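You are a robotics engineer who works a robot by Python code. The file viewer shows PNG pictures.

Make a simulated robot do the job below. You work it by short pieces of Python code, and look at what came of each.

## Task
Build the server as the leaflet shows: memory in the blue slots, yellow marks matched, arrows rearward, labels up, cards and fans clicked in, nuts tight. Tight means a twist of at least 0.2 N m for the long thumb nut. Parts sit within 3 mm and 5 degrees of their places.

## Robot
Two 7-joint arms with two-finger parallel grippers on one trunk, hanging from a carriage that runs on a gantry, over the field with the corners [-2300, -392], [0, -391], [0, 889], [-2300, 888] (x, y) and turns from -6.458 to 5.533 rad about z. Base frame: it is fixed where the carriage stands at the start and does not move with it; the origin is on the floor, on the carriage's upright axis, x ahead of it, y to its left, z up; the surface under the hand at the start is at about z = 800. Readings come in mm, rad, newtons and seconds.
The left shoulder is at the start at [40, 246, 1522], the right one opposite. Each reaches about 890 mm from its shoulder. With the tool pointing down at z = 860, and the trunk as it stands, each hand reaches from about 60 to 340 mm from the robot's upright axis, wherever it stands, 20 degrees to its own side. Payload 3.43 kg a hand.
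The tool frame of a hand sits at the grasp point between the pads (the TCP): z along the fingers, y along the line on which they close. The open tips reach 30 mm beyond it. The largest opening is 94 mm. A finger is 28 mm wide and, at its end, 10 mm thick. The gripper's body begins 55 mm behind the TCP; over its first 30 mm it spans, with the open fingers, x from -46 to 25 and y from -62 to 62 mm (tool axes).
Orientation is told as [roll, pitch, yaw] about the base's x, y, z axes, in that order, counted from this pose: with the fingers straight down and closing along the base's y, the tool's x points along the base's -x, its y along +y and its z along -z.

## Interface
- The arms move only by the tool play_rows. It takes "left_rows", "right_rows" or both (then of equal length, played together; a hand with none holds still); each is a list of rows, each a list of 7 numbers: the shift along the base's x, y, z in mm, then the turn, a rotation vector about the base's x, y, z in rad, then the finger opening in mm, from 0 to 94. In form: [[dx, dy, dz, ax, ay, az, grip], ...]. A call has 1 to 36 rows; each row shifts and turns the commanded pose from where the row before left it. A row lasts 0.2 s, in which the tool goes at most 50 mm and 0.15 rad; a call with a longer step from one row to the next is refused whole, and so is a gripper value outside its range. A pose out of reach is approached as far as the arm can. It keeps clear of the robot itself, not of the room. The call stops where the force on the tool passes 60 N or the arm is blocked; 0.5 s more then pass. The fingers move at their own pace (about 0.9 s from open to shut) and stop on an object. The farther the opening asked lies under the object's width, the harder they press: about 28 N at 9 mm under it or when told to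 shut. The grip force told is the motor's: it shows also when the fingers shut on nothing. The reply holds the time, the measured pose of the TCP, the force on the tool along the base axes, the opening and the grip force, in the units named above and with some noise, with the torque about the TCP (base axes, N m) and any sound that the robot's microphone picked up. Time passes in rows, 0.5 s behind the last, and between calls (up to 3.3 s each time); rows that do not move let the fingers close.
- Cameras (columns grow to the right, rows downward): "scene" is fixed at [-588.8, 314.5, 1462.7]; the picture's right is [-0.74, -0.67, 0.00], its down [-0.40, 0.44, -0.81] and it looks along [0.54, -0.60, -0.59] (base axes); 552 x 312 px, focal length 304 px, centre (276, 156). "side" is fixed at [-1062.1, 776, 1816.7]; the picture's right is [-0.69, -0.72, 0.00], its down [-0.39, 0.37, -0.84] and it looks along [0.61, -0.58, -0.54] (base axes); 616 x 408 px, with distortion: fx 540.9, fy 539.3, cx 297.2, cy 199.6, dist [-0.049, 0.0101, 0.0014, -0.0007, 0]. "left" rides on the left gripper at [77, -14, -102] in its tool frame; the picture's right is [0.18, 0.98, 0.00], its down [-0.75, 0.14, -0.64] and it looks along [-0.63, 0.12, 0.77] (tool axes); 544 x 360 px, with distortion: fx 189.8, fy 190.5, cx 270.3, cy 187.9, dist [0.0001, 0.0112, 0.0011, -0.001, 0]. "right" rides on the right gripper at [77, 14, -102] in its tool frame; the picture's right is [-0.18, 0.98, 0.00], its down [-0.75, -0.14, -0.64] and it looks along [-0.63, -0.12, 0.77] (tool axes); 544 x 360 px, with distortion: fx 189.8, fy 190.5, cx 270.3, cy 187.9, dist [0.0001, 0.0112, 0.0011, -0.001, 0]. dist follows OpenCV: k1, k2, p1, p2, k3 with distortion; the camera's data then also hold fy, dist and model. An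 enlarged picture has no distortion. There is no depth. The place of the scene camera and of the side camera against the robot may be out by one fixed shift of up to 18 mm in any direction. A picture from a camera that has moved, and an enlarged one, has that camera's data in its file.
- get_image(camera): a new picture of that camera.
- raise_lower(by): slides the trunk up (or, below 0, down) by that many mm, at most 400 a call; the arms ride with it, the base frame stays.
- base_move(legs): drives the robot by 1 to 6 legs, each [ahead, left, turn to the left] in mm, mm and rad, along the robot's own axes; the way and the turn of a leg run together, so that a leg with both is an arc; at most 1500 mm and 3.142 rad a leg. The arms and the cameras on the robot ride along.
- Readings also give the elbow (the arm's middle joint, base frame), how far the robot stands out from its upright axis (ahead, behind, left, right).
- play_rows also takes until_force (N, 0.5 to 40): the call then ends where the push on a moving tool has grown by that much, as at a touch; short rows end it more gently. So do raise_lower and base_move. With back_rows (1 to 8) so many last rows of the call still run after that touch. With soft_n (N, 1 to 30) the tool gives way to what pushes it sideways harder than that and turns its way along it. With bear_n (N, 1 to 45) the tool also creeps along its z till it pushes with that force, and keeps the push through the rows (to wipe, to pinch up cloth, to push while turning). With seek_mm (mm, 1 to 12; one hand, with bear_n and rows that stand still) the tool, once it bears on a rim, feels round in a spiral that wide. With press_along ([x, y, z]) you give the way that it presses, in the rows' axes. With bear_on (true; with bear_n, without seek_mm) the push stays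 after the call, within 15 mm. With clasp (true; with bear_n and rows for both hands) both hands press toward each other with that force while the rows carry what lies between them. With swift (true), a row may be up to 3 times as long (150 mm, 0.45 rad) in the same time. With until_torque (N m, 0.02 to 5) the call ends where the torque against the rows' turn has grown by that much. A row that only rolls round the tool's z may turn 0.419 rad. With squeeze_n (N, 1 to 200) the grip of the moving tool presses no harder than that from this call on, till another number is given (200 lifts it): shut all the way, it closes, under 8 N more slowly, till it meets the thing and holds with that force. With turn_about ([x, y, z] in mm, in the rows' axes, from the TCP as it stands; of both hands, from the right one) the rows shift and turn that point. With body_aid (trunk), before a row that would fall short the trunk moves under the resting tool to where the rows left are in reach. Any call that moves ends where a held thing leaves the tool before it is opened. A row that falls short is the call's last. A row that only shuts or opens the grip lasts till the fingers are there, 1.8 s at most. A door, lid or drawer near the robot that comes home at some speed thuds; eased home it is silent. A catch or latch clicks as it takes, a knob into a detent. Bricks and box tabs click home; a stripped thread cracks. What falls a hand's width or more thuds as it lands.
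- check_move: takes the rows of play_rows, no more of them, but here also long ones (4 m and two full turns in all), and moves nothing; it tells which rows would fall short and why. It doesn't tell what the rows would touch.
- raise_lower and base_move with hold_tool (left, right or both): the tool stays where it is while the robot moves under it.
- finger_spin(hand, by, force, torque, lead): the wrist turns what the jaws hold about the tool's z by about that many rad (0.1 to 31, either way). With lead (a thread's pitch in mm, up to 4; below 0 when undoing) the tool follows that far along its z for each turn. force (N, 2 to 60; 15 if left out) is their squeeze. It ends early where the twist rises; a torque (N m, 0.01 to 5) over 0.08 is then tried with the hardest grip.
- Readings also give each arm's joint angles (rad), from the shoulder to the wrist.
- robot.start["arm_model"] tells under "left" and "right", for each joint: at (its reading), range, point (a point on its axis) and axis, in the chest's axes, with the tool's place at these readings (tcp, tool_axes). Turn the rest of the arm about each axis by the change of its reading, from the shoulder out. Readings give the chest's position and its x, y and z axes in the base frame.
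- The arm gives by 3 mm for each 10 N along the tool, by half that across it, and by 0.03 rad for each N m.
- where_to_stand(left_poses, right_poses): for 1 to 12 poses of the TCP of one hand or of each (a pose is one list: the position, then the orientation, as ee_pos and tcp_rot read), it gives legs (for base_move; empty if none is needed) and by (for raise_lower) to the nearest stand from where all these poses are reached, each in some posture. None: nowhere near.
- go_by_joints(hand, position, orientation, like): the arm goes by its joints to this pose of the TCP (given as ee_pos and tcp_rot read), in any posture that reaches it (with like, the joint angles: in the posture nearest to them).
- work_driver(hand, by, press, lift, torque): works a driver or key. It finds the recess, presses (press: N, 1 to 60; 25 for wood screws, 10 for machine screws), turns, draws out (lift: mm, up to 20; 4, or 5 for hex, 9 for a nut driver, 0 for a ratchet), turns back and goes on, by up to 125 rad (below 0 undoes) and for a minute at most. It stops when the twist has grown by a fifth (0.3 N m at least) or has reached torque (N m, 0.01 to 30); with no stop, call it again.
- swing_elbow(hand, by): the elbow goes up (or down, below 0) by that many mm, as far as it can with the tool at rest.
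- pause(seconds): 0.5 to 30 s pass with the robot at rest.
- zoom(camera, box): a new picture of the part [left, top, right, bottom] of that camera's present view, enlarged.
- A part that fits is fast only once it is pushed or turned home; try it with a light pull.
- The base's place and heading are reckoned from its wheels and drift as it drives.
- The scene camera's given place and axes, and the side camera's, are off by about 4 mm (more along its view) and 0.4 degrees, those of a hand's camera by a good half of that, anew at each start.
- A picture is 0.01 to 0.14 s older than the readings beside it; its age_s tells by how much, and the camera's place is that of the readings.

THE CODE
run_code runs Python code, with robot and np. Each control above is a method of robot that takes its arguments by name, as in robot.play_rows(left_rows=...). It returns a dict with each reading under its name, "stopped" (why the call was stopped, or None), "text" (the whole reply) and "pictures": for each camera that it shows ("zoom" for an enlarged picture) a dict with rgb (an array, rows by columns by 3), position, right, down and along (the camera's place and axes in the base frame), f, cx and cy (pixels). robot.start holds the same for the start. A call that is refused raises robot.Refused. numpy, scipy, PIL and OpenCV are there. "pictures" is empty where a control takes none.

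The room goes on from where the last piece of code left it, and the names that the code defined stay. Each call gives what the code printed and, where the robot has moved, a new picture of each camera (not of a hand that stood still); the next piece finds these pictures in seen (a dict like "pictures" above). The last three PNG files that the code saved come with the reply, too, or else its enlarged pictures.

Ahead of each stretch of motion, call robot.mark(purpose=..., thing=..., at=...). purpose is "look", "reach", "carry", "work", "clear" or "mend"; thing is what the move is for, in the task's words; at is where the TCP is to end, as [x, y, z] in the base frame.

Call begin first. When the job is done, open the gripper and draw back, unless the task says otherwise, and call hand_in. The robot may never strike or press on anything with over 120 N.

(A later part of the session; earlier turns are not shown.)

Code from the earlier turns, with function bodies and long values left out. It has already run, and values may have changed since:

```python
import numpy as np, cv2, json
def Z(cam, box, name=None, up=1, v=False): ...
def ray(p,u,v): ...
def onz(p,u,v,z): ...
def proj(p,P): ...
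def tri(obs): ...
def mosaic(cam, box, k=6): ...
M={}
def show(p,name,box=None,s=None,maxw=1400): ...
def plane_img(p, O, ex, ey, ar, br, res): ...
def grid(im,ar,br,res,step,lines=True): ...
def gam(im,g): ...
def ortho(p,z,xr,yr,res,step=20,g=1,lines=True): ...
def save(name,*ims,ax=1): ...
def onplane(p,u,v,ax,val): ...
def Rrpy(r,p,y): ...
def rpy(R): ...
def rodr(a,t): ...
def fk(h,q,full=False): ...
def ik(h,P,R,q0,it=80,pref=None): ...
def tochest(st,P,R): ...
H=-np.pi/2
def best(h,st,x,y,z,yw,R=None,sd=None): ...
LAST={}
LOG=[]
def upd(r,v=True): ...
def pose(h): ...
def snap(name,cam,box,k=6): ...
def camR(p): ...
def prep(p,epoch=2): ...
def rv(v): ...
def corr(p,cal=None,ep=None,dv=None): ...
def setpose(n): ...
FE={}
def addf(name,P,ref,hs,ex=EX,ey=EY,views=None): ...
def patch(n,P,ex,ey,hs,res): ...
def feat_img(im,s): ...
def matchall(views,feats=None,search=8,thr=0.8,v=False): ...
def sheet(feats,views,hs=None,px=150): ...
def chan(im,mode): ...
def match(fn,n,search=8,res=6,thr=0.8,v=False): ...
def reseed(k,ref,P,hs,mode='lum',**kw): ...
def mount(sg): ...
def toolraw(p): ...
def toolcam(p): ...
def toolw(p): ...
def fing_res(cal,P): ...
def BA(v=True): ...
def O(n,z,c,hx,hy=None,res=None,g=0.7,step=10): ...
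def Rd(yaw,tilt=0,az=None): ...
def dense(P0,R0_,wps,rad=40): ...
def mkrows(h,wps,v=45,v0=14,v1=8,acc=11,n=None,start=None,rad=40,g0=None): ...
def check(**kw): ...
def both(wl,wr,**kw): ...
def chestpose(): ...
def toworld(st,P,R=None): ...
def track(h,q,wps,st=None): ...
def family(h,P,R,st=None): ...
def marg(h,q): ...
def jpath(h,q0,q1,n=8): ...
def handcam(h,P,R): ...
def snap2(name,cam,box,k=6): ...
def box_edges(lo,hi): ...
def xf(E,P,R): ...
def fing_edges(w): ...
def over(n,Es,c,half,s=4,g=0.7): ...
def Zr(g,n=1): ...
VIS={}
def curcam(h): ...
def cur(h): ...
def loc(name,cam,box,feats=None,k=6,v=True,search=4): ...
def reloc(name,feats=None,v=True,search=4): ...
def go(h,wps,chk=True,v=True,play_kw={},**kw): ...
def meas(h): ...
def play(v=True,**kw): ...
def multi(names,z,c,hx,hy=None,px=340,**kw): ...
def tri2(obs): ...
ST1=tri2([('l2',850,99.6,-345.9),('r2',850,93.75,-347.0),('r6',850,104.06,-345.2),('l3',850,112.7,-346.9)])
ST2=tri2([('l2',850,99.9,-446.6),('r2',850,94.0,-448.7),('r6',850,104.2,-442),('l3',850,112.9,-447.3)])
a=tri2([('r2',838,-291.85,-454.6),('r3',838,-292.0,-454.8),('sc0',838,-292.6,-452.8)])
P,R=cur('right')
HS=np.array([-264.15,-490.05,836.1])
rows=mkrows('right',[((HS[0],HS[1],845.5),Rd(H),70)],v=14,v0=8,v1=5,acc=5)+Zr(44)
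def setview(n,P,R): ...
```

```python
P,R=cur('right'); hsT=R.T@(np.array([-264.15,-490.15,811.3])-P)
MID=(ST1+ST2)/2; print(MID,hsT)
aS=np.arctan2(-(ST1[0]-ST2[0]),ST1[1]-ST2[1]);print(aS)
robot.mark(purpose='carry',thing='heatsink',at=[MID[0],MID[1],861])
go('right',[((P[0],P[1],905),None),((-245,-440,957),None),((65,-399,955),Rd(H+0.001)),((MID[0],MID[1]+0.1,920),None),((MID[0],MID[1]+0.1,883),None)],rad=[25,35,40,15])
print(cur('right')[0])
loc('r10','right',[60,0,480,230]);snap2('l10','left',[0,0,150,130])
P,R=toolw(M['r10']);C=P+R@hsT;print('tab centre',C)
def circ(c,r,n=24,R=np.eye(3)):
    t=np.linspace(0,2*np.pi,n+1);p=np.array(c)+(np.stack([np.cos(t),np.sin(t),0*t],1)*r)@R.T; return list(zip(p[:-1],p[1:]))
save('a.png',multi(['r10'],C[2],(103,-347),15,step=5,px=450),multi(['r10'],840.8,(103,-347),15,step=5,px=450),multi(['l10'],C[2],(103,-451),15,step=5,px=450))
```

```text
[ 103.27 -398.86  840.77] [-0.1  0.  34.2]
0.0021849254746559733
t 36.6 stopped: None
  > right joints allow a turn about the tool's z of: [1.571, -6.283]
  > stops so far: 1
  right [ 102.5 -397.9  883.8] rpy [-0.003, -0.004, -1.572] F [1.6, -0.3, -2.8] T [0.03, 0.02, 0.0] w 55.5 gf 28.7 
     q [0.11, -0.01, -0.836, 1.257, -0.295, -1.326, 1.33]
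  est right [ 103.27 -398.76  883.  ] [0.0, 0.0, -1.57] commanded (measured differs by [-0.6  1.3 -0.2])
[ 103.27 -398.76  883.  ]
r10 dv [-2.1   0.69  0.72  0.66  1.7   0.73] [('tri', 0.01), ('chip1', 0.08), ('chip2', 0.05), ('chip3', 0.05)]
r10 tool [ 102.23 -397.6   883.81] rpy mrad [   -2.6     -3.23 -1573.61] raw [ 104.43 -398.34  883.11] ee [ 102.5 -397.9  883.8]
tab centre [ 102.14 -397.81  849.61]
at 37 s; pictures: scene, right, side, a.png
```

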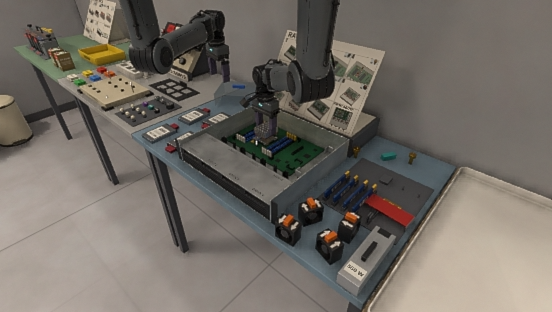

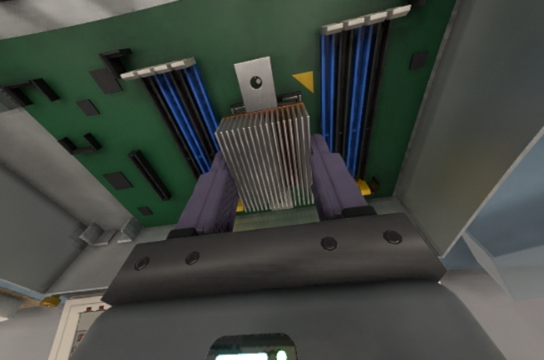

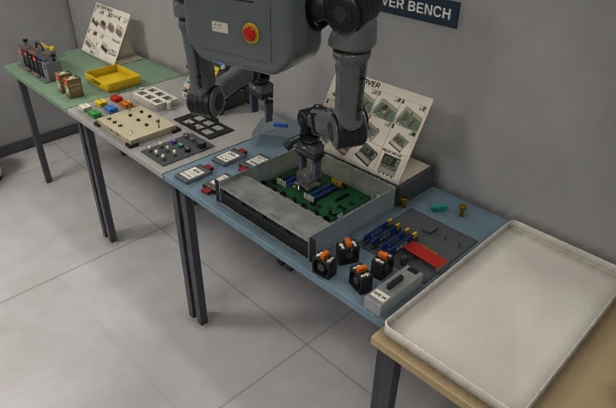

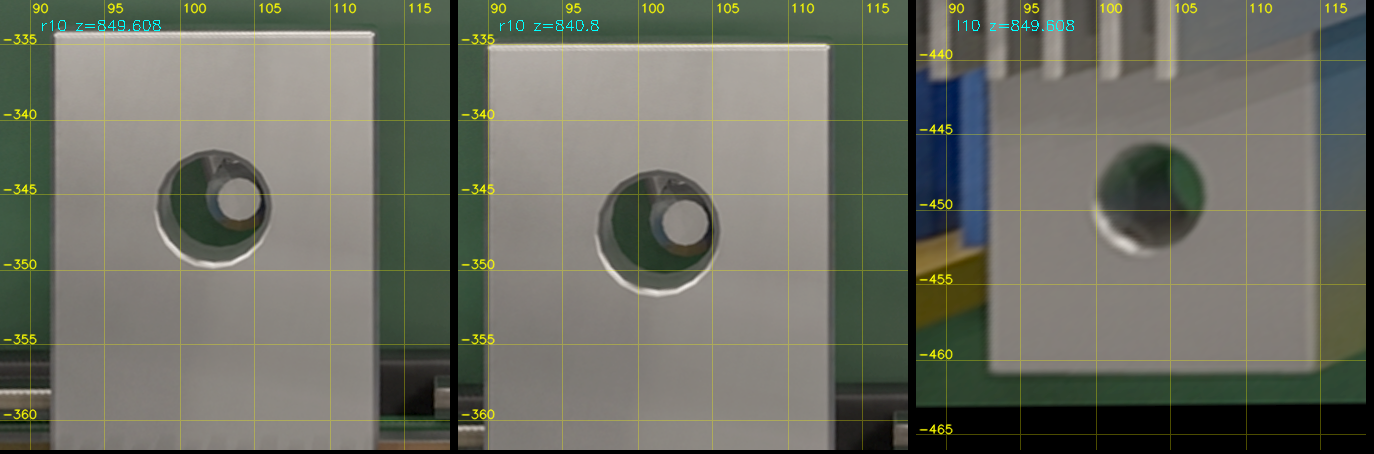

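```python
Rt=Rd(H+0.002); Pt=MID-Rt@hsT
rows=mkrows('right',[((Pt[0],Pt[1],879),Rt),((Pt[0],Pt[1],865),Rt)],v=3,v0=2.5,v1=2.5,rad=1)+[[0,0,-1.2,0,0,0,44]]*7
r=play(right_rows=rows,until_force=6)
loc('r11','right',[100,20,400,215])
def lsnap(name,box,ref='l3'):
    p=snap2(name,'left',box); setview(name,*toolw(M[ref])); return p
lsnap('l11',[0,0,150,150])
P,R=toolw(M['r11']);C=P+R@hsT;print('tab centre',C)
save('a.png',multi(['r11'],C[2],(103,-347),15,step=5,px=450),multi(['l11'],C[2],(103,-451),15,step=5,px=450))
show(gam(M['l11']['rgb'],0.7),'b.png')
```

```text
t 39.9 stopped: stopped in row 14 (right hand): the force on the tool changed by as much as was asked; the commanded pose now lies on the row's line, as far along as the tool got
  > right joints allow a turn about the tool's z of: [1.222, -6.283]
  > stops so far: 1
  > stopped in row 14 (right hand): the force on the tool changed by as much as was asked; the commanded pose now lies on the row's line, as far along as the tool got
  right [ 104.5 -399.9  860.9] rpy [-0.002, -0.003, -1.565] F [0.0, 0.0, -3.0] T [0.01, -0.04, -0.05] w 55.5 gf 28.0 
     q [0.14, -0.026, -0.859, 1.154, -0.272, -1.253, 1.314]
  est right [ 102.63 -399.35  861.36] [-0.002, -0.002, -1.565] measured
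r11 dv [ 0.    0.76 -0.35  0.21  0.75 -0.13] [('tri', 0.02)]
r11 tool [ 103.16 -399.06  860.76] rpy mrad [   -1.95    -2.36 -1564.91] raw [ 103.24 -399.85  861.12] ee [ 104.5 -399.9  860.9]
tab centre [ 103.09 -399.24  826.56]
b.png scale 1 (882, 880, 3)
at 40 s; pictures: scene, right, side, a.png, b.png
```

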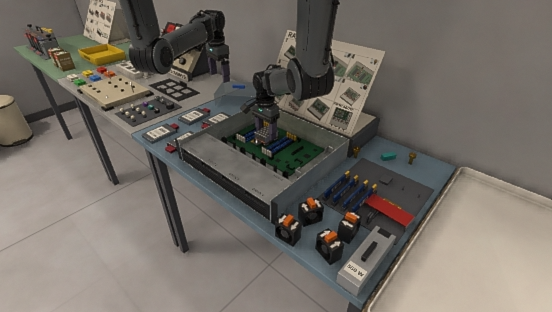

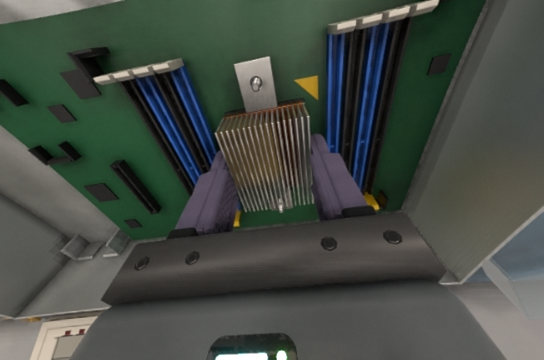

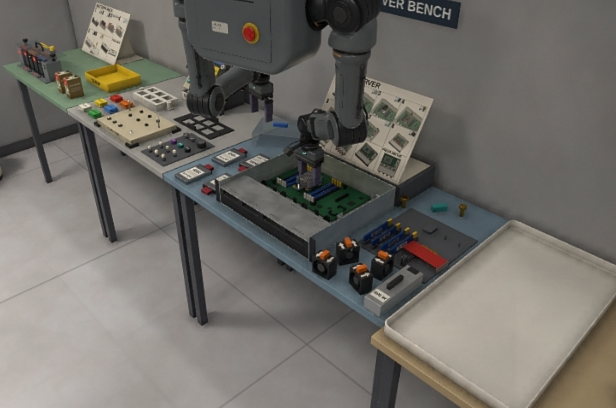

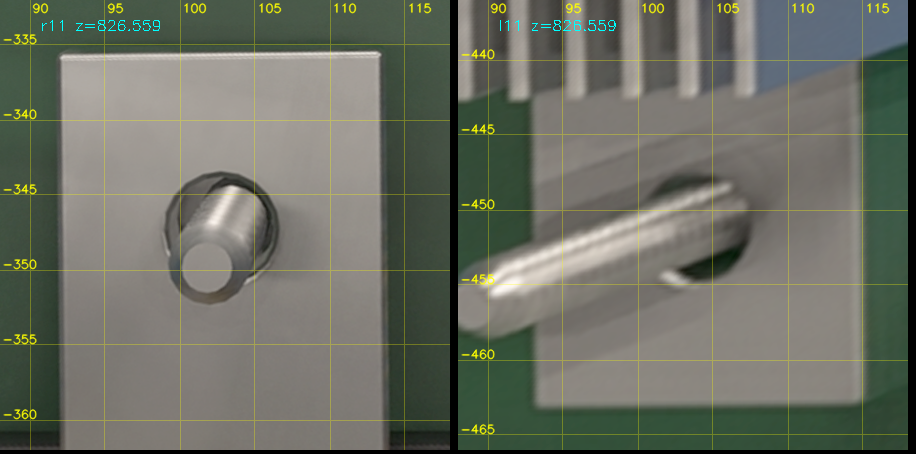

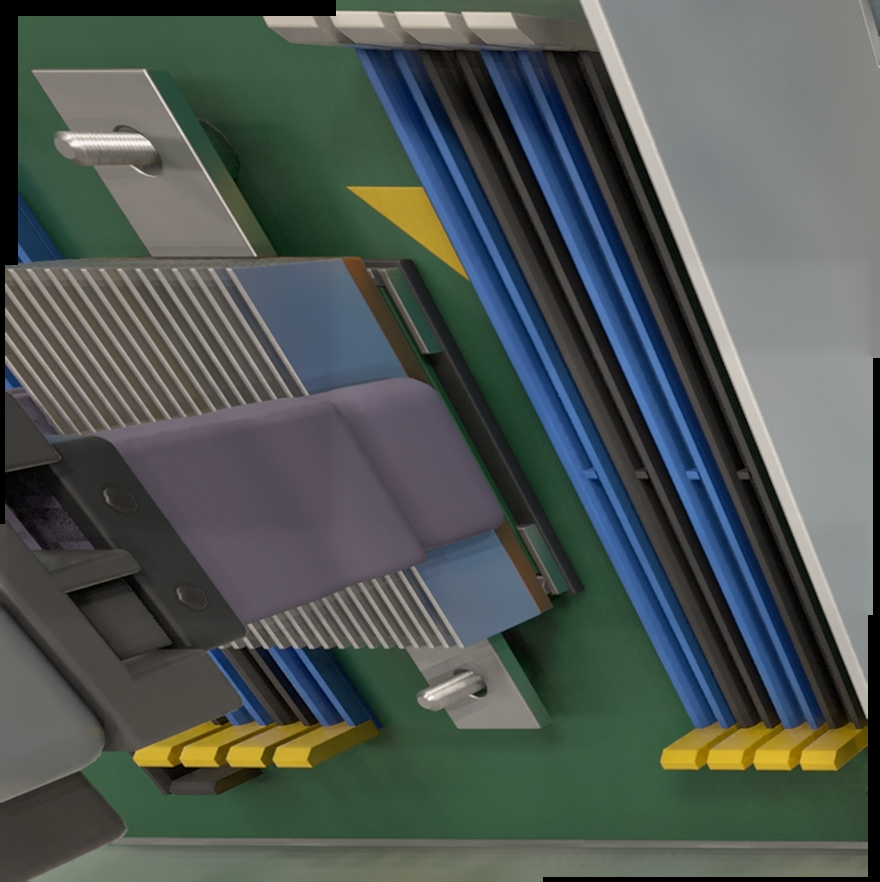

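```python
reloc('r4',['card1'],v=False) if False else None
save('a.png',multi(['r2','r3','sc0','sd0'],845,(-208,-537),20,step=5),multi(['r2','r1','sc0','sd0'],845,(-370,-640),20,step=5),ax=0)
def PL_(n,O_,ex,ey,ar,br,res,step=10,g=0.7):
    im=grid(gam(plane_img(M[n],O_,ex,ey,ar,br,res),g),ar,br,res,step); cv2.putText(im,n,(40,30),0,0.5,(0,255,255),1); return im
save('b.png',*[PL_(n,[-186,0,0],[0,1,0],[0,0,1],(-640,-490),(790,990),3,20) for n in('r3','sc0','sd0')])
save('c.png',multi(['r2','r3','r8','sc0'],878,(-190,-545),45,60,step=10))
```

```text
at 40 s; pictures: a.png, b.png, c.png
```

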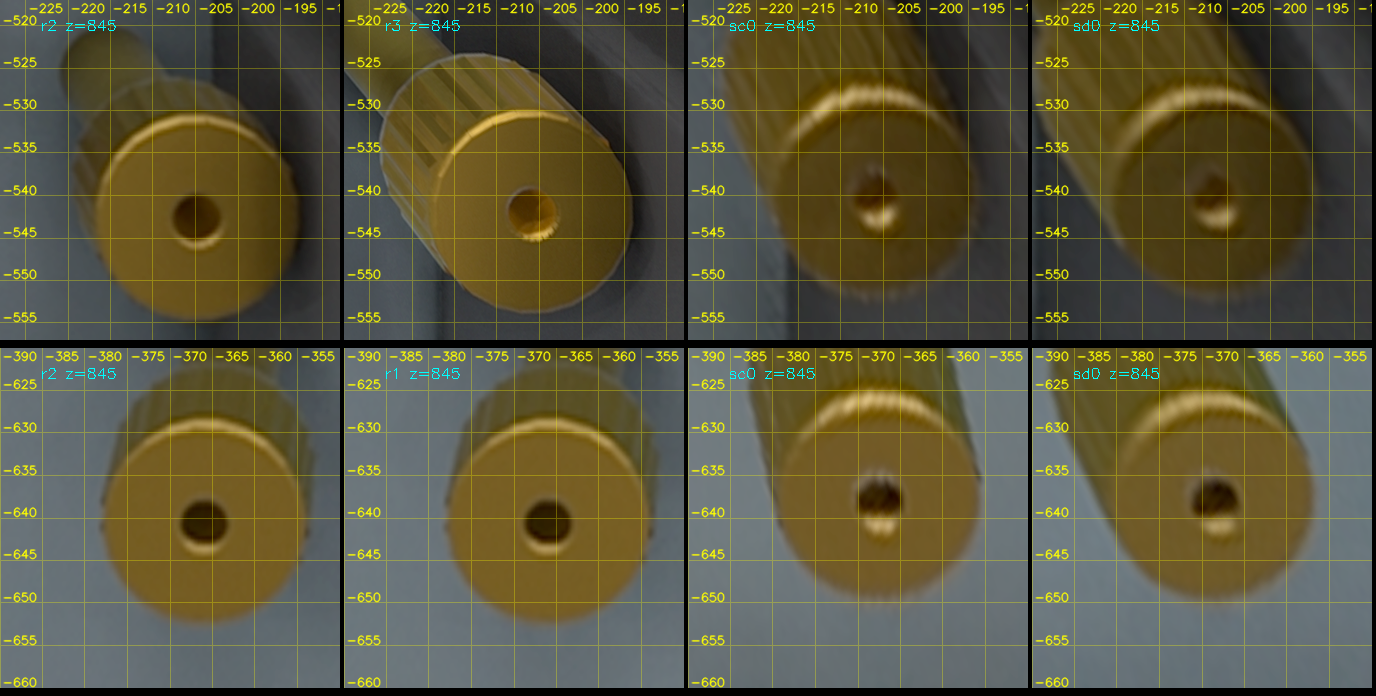

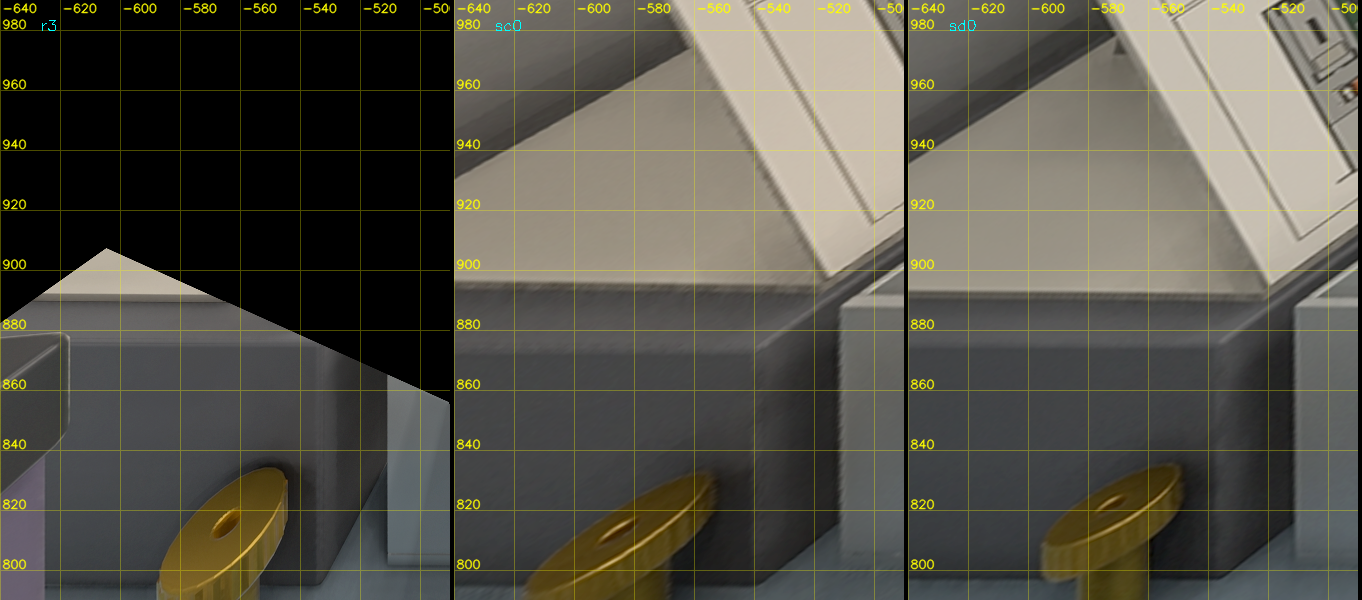

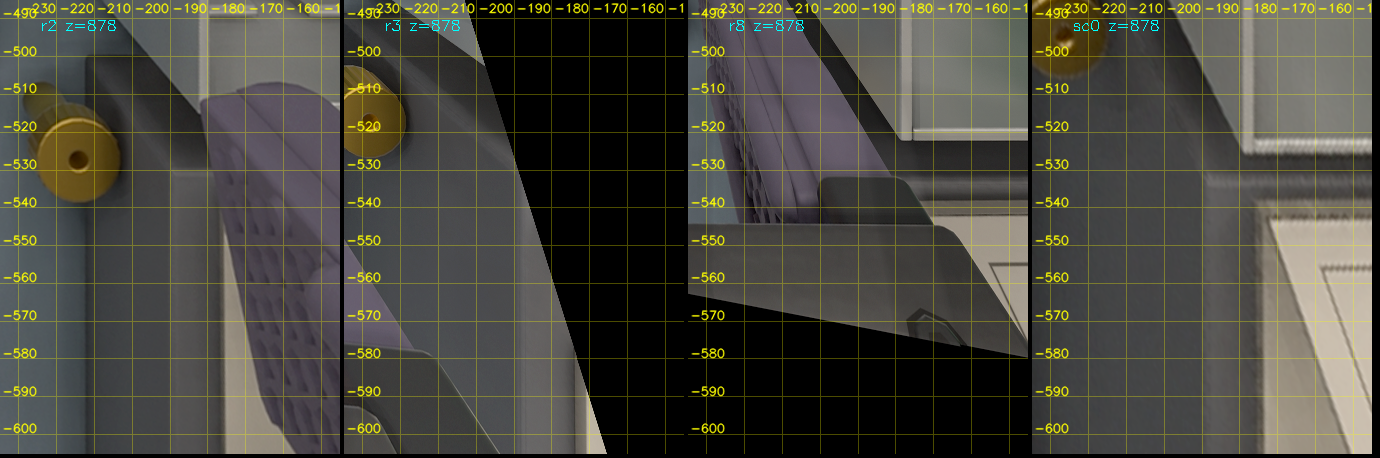

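```python
N1=tri2([('r2',845,-204.8,-542.8),('r3',845,-205.8,-541.9),('sc0',845,-205.8,-539.9),('sd0',845,-206.6,-539.9)])
N2=tri2([('r2',845,-366.0,-640.7),('sc0',845,-367.5,-637.8),('sd0',845,-368.5,-637.8)])
for k in('lf2','lf4','lf5'): print(k,FE[k]['P'])
FE['pad']['gone']=True
P,R=cur('right')
wps=[((P[0],P[1],915),None,66),((60,-400,945),None,44),((-240,-445,950),None),((N2[0],N2[1]+10,930),Rd(H)),((N2[0],N2[1],895),None)]
check(right_rows=mkrows('right',wps+[((N2[0],N2[1],861),None)]))
robot.mark(purpose='clear',thing='heatsink',at=[103,-399,915])
play(right_rows=Zr(66,1))
robot.mark(purpose='reach',thing='long thumb nut',at=[N2[0],N2[1],862])
go('right',wps,rad=[25,40,60,20])
Pc,Rc=cur('right')
loc('r12','right',[90,0,470,215])
save('a.png',multi(['r12'],N2[2],N2[:2],20,step=5,px=500))
show(gam(M['r12']['rgb'],0.7),'b.png',maxw=1300)
```

```text
[-203.85 -544.18  841.92] [0.09 0.11 0.03 0.06]
[-366.27 -642.78  841.76] [0.17 0.08 0.22]
lf2 [ 186.46 -551.85  929.29]
lf4 [ -20.24 -553.15  928.31]
lf5 [  42.12 -571.01  960.64]
check: every row is in reach
t 40.4 stopped: None
  > right joints allow a turn about the tool's z of: [1.222, -6.283]
  > stops so far: 1
  right [ 104.5 -400.4  861.1] rpy [0.004, 0.0, -1.564] F [0.6, 0.5, 0.3] T [0.01, 0.03, 0.0] w 65.5 gf 0.0 
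     q [0.136, -0.026, -0.846, 1.155, -0.279, -1.25, 1.311]
  est right [ 103.16 -399.06  860.76] [-0.002, -0.002, -1.565] commanded (measured differs by [-0.1 -0.3 -0.6])
t 44.6 stopped: None
  > right joints allow a turn about the tool's z of: [5.76, -5.411]
  > stops so far: 1
  right [-363.5 -642.9  896.7] rpy [-0.003, 0.003, -1.565] F [-0.5, -0.8, 0.1] T [-0.01, 0.0, -0.02] w 43.6 gf 0.1 
     q [0.274, 0.309, 0.318, 0.916, -0.604, -1.227, 0.38]
  est right [-366.27 -642.78  895.  ] [0.0, 0.0, -1.571] commanded (measured differs by [1.7 0.2 1.8])
r12 dv [ 0.28  0.74  0.33 -0.19  1.45  0.21] []
r12 tool [-363.9  -643.66  896.41] rpy mrad [   -1.55     3.18 -1565.2 ] raw [-364.05 -644.39  896.05] ee [-363.5 -642.9  896.7]
b.png scale 0.5747126436781609 (736, 1300, 3)
at 45 s; pictures: scene, right, side, a.png, b.png
```

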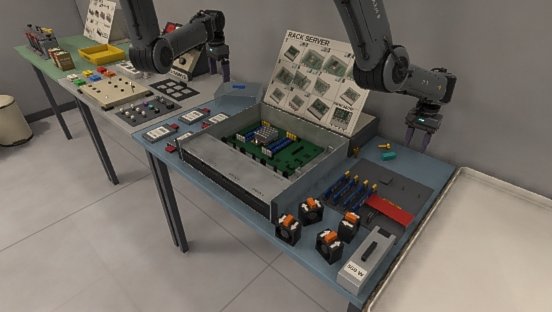

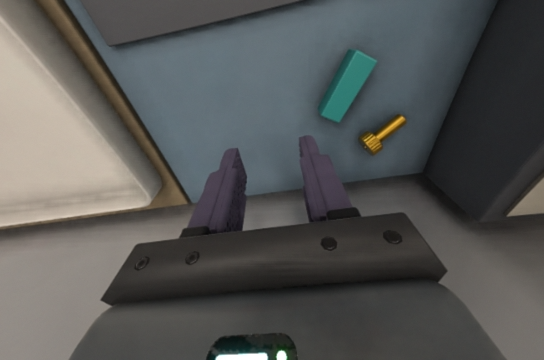

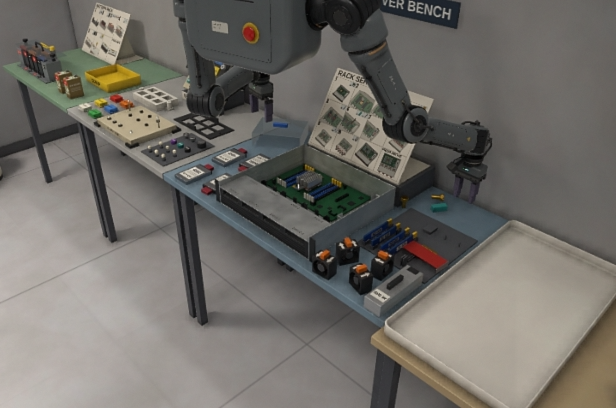

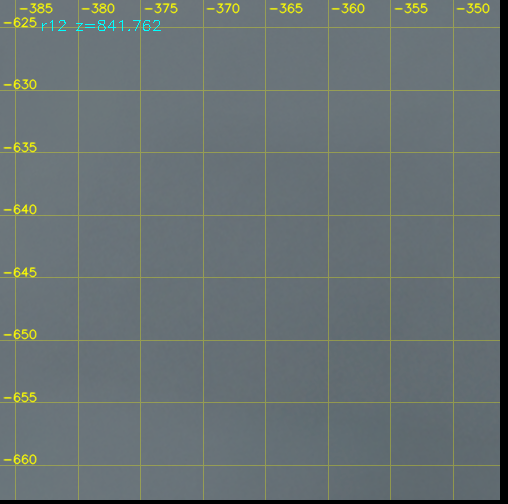

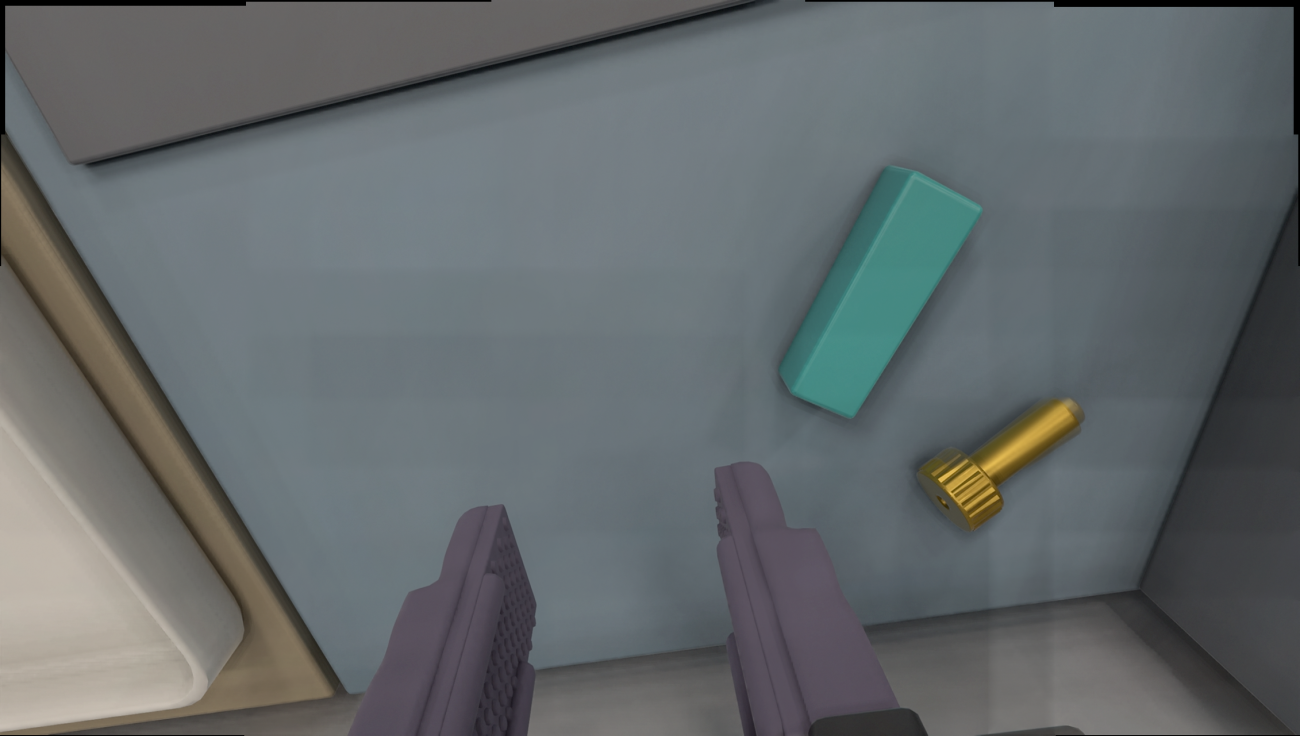

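```python
print(LOG[-1])
snap2('sc12','scene',[335,120,440,200]);snap2('sd12','side',[385,175,490,250]);lsnap('l12',[0,0,150,150])
show(gam(M['sc12']['rgb'],0.7),'a.png',s=2);show(gam(M['sd12']['rgb'],0.7),'b.png',s=2);show(gam(M['l12']['rgb'],0.7),'c.png')
```

```text
clock: 44.6
left_ee_pos: [386.9, -425.1, 1010.2]
left_tcp_rot: [0.0, 0.0, -1.753]
left_wrist_force: [-0.4, -0.6, -0.8]
left_wrist_torque: [0.03, 0.01, 0.01]
left_grip_width: 94.2
left_gripper_force: 0.2
left_joint angles: [-0.07, -0.026, 0.208, 1.778, -0.077, -1.705, -0.52]
left_elbow: [243.8, -90.8, 1181.2]
right_ee_pos: [-363.5, -642.9, 896.7]
right_tcp_rot: [-0.003, 0.003, -1.565]
right_wrist_force: [-0.5, -0.8, 0.1]
right_wrist_torque: [-0.01, 0.0, -0.02]
right_grip_width: 43.6
right_gripper_force: 0.1
right_joint angles: [0.274, 0.309, 0.318, 0.916, -0.604, -1.227, 0.38]
right_elbow: [-323.8, -320.8, 1223.8]
right joints allow a turn about the tool's z of: [5.76, -5.411]
trunk travel left (down, up): [-675.0, 106.0]
robot x, y, heading: [-0.3, -97.0, -1.364]
stands out: [509.0, 94.0, 376.0, 525.0]
chest position: [-2.3, -96.3, 1521.6]
chest axes: [[0.2058, -0.9786, 0.0], [0.9786, 0.2058, 0.0], [0.0, 0.0, 1.0]]
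stops so far: 1
a.png scale 2 (962, 1260, 3)
b.png scale 2 (908, 1260, 3)
c.png scale 1 (882, 880, 3)
at 45 s; pictures: a.png, b.png, c.png
```

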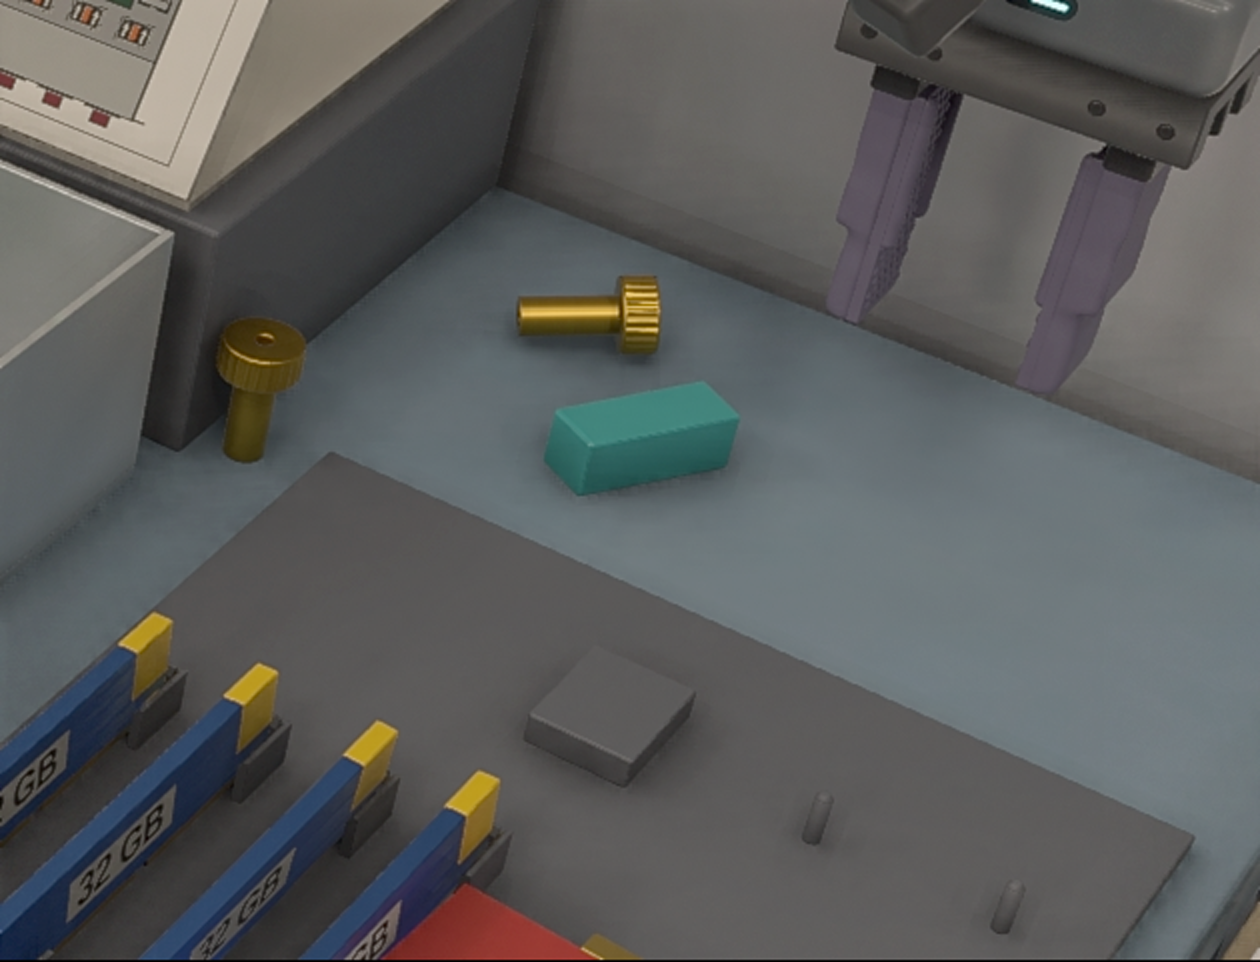

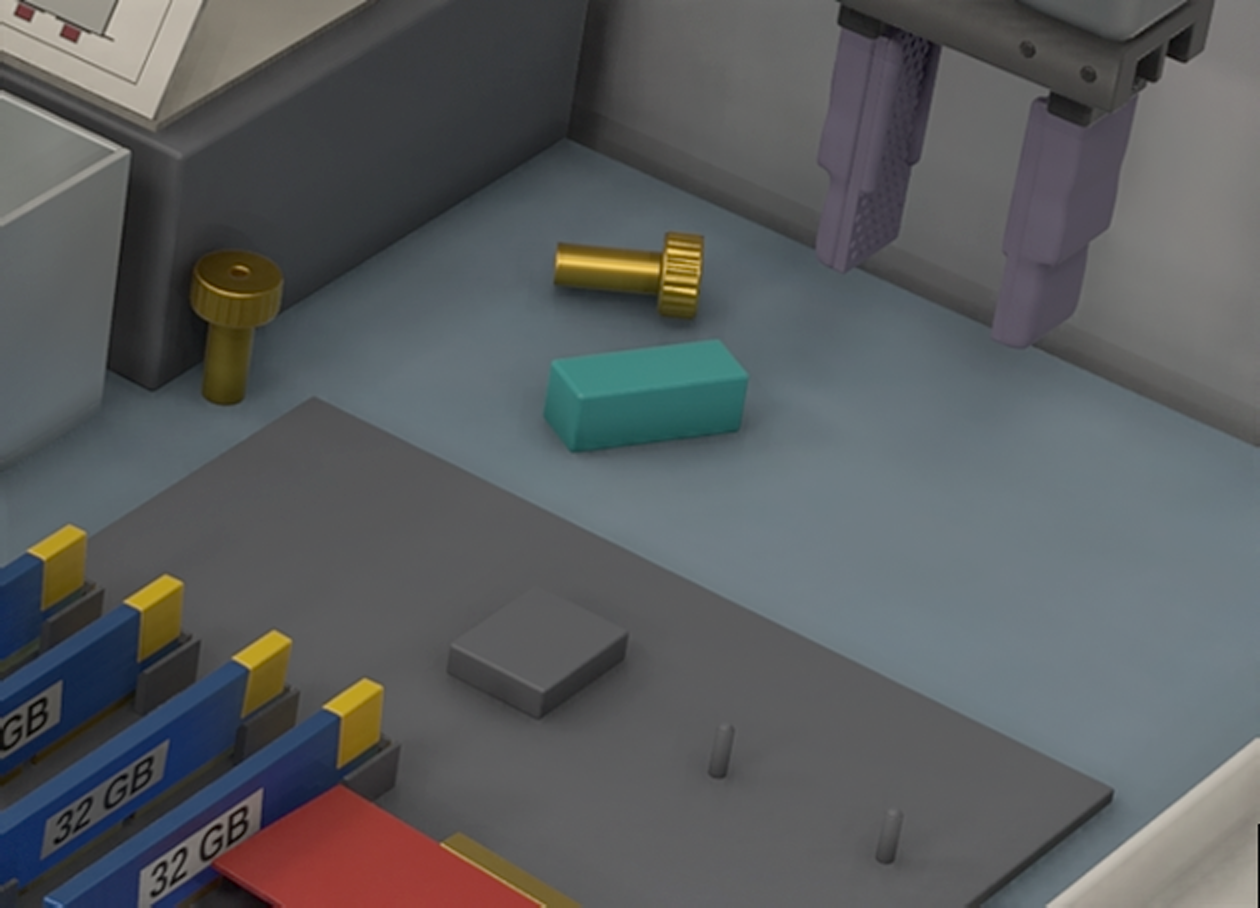

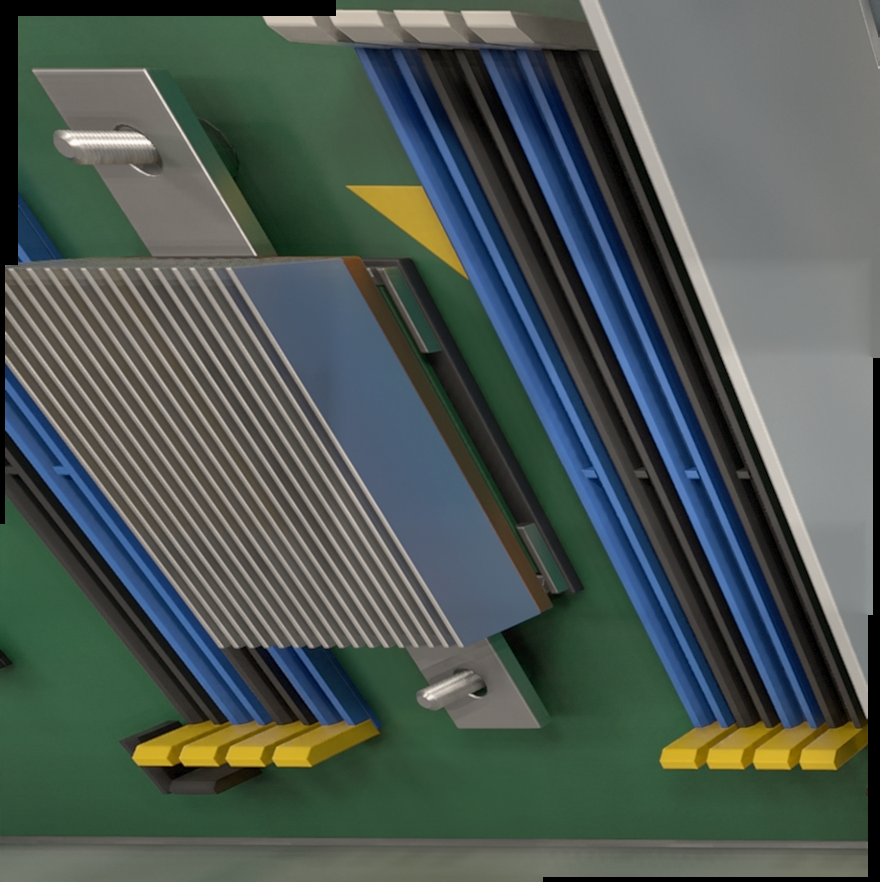

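```python
snap2('r13','right',[300,30,440,170])
save('a.png',multi(['r12','r13','sc12','sd12'],812,(-250,-668),32,step=10))
save('b.png',multi(['r12','r2','r3','sc0'],820,(-295,-622),34,step=10))
save('c.png',multi(['r2','r3','r4','sc0'],820,(-404,-486),14,step=5),multi(['r2','r3','r4','sc0'],820,(-454,-486),14,step=5),ax=0)
```

```text
at 45 s; pictures: a.png, b.png, c.png
```

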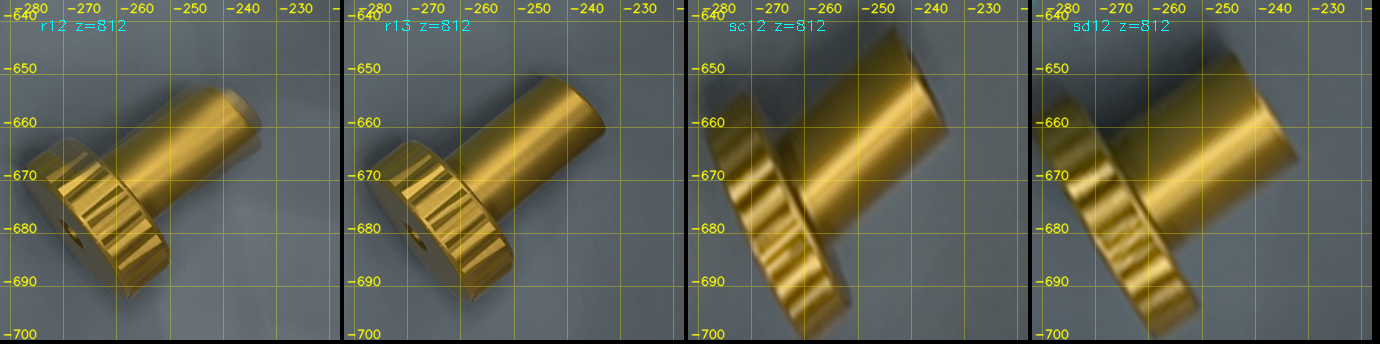

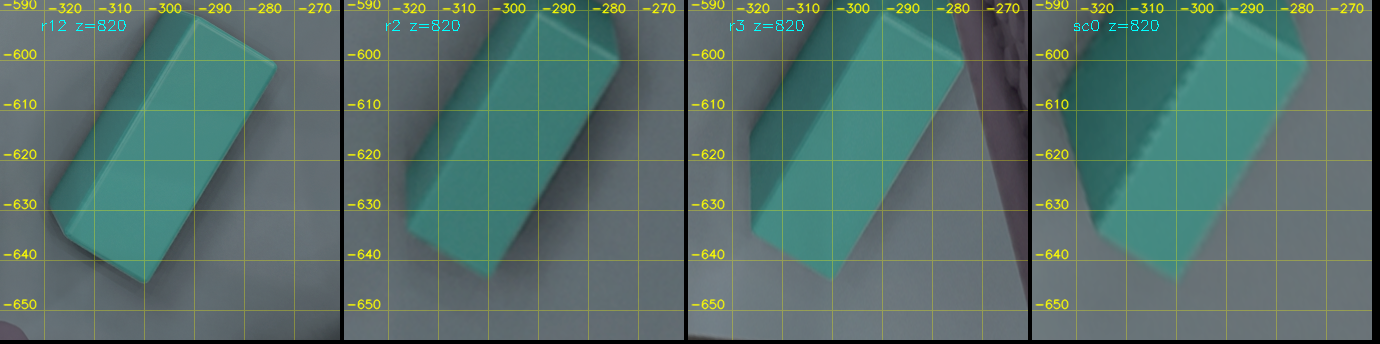

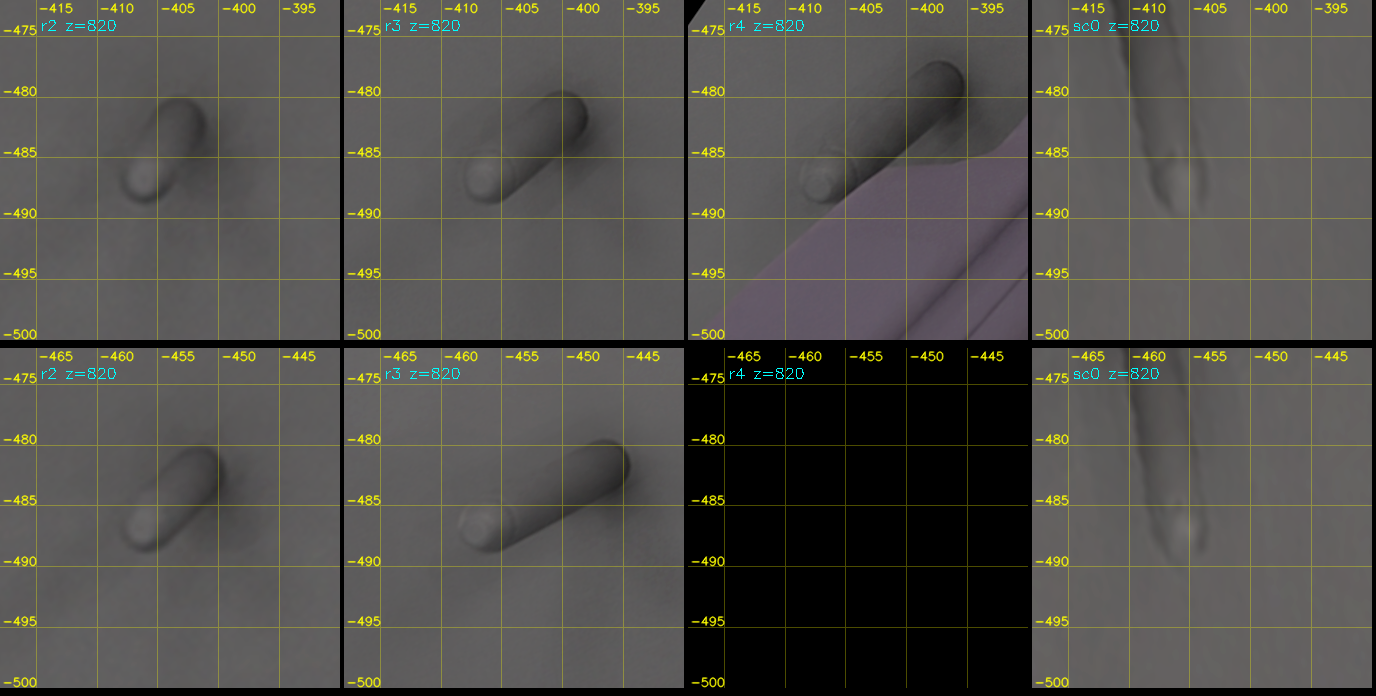

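```python
P,R=toolw(M['r12']); P=P+[-0.3,0.9,0]; VIS['right']=(LAST['clock'],(P,R)); setview('r12',P,R)
snap2('r13','right',[330,90,420,170]); setview('r13',P,R); snap2('sc12','scene',[340,120,432,172]); snap2('sd12','side',[385,175,488,243])
def frame(ax):
    ax=np.array(ax,float)/np.linalg.norm(ax); e=np.cross([0,0,1.],ax) if abs(ax[2])<0.99 else np.array([1.,0,0]); e=e-ax*(e@ax); e/=np.linalg.norm(e); return np.stack([e,np.cross(ax,e),ax],1)
def nutE(top,ax,rh=12,hh=10,rs=6,L=40):
    F=frame(ax);a=F[:,2];top=np.array(top,float)
    return circ(top,rh,24,F)+circ(top+a*hh,rh,24,F)+circ(top+a*hh,rs,16,F)+circ(top+a*L,rs,16,F)+circ(top,2.7,12,F)
def sil(n,c,half=32):
    p=M[n];uv=proj(p,c)[0];hp=int(half*p['f']/((c-p['position'])@p['along']));u0,v0=max(int(uv[0])-hp,0),max(int(uv[1])-hp,0)
    im=p['rgb'][v0:v0+2*hp,u0:u0+2*hp].astype(np.float32); y=(im[...,0]-im[...,2])/(im.sum(2)+20)
    return y,(u0,v0)
def nutmask(p,off,shape,top,ax,rh=12,hh=10,rs=6,L=40,ss=4):
    m=np.zeros((shape[0]*ss,shape[1]*ss),np.uint8);F=frame(ax);t=np.linspace(0,2*np.pi,48);c=np.stack([np.cos(t),np.sin(t),0*t],1)@F.T
    for r,a,b in((rh,0,hh),(rs,hh,L)):
        pts=np.r_[top+F[:,2]*a+c*r,top+F[:,2]*b+c*r];uv=((proj(p,pts)-off+0.5)*ss-0.5)*16
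        cv2.fillConvexPoly(m,cv2.convexHull(uv.astype(np.int32)),255,cv2.LINE_8,4)
    return cv2.resize(m,(shape[1],shape[0]),interpolation=cv2.INTER_AREA).astype(np.float32)/255
def fitnut(views,top,ax,free_dims=False,dims=(12,10,6,40),half=32,thr=0.06):
    top=np.array(top,float);F=frame(ax);c=top+F[:,2]*18; D=[]
    for n in views:
        y,off=sil(n,c,half); D.append((M[n],np.array(off),cv2.GaussianBlur(np.clip((y-thr)/0.06+0.5,0,1),(0,0),1.5)))
    def unp(x): return top+x[:3],F[:,2]+F[:,0]*x[3]/30+F[:,1]*x[4]/30,(np.array(dims)+x[5:] if free_dims else dims)
    def res(x):
        t,a,d=unp(x); return np.concatenate([(cv2.GaussianBlur(nutmask(p,o,m.shape,t,a,*d),(0,0),1.5)-m).ravel() for p,o,m in D])
    x=np.zeros(9 if free_dims else 5)
    for it in range(14):
        r=res(x);J=np.stack([(res(x+np.eye(len(x))[i]*0.15)-res(x-np.eye(len(x))[i]*0.15))/0.3 for i in range(len(x))],1)
        dx=-np.linalg.solve(J.T@J+1e-2*np.eye(len(x)),J.T@r); x+=dx
    t,a,d=unp(x);a=a/np.linalg.norm(a);print('top',t,'axis',a.round(3).tolist(),'az %.1f el %.1f'%(np.degrees(np.arctan2(a[1],a[0])),np.degrees(np.arcsin(a[2]))),'dims',np.array(d),'cost %.0f'%(r@r));return t,a,d
t,a,d=fitnut(['r13','sc12','sd12'],(-268,-680,816),(0.77,0.6,-0.2),True)
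save('a.png',*[over(n,[nutE(t,a,*d)],t+a*18,30,None)[110:570,110:570] for n in('r13','sc12','sd12')])
t1,a1,d1=fitnut(['r3','sc0','sd0'],N1,(0,0,-1),True,half=26)
save('b.png',*[over(n,[nutE(t1,a1,*d1)],t1+a1*18,30,None)[60:620,110:570] for n in('r3','sc0','sd0')])
```

```text
top [-270.13 -675.97  816.12] axis [0.836, 0.522, -0.168] az 32.0 el -9.6 dims [12.17  9.92  6.12 39.54] cost 529
top [-203.42 -544.35  841.43] axis [-0.013, 0.006, -1.0] az 156.0 el -89.2 dims [12.6   9.72  6.11 40.23] cost 199
at 45 s; pictures: a.png, b.png
```

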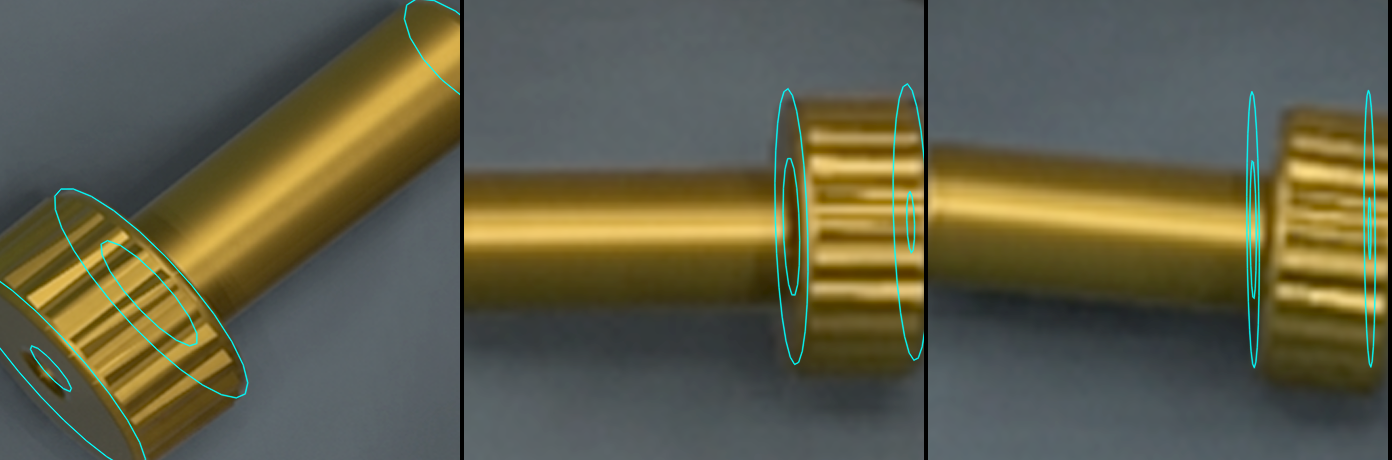

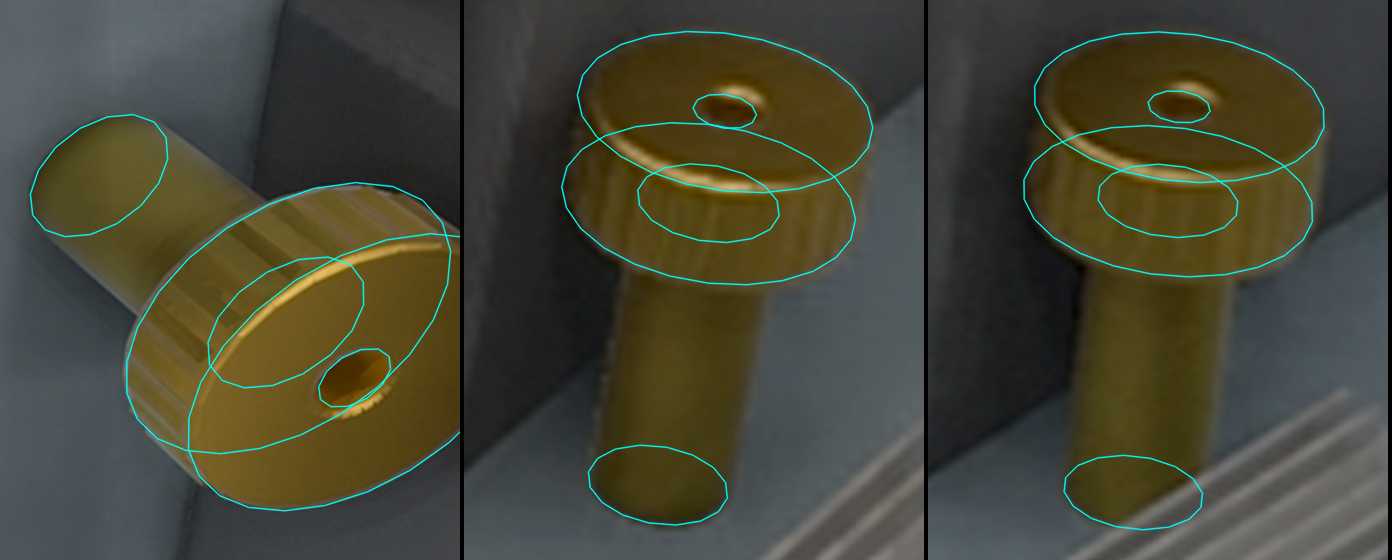

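```python
def pause(s):
    est={h:cur(h) for h in('left','right') if h in VIS and VIS[h][0]==LAST['clock']}
    r=upd(robot.pause(seconds=s),'right')
    for h in est: VIS[h]=(LAST['clock'],est[h])
    return r
pause(4)
P,R=cur('right')
snap2('r13','right',[320,60,470,190]); setview('r13',P,R); snap2('sc12','scene',[340,120,432,172]); snap2('sd12','side',[385,175,488,243])
save('a.png',multi(['r13','sc12','sd12'],812,(-245,-670),55,step=10,px=460))
```

```text
t 49.2 stopped: None
  > stops so far: 1
  right [-363.1 -642.7  896.7] rpy [-0.003, 0.003, -1.565] F [0.0, -0.7, -0.6] T [0.03, 0.02, -0.03] w 43.6 gf 0.2 
     q [0.272, 0.307, 0.318, 0.92, -0.604, -1.227, 0.38]
at 49 s; pictures: scene, side, a.png
```

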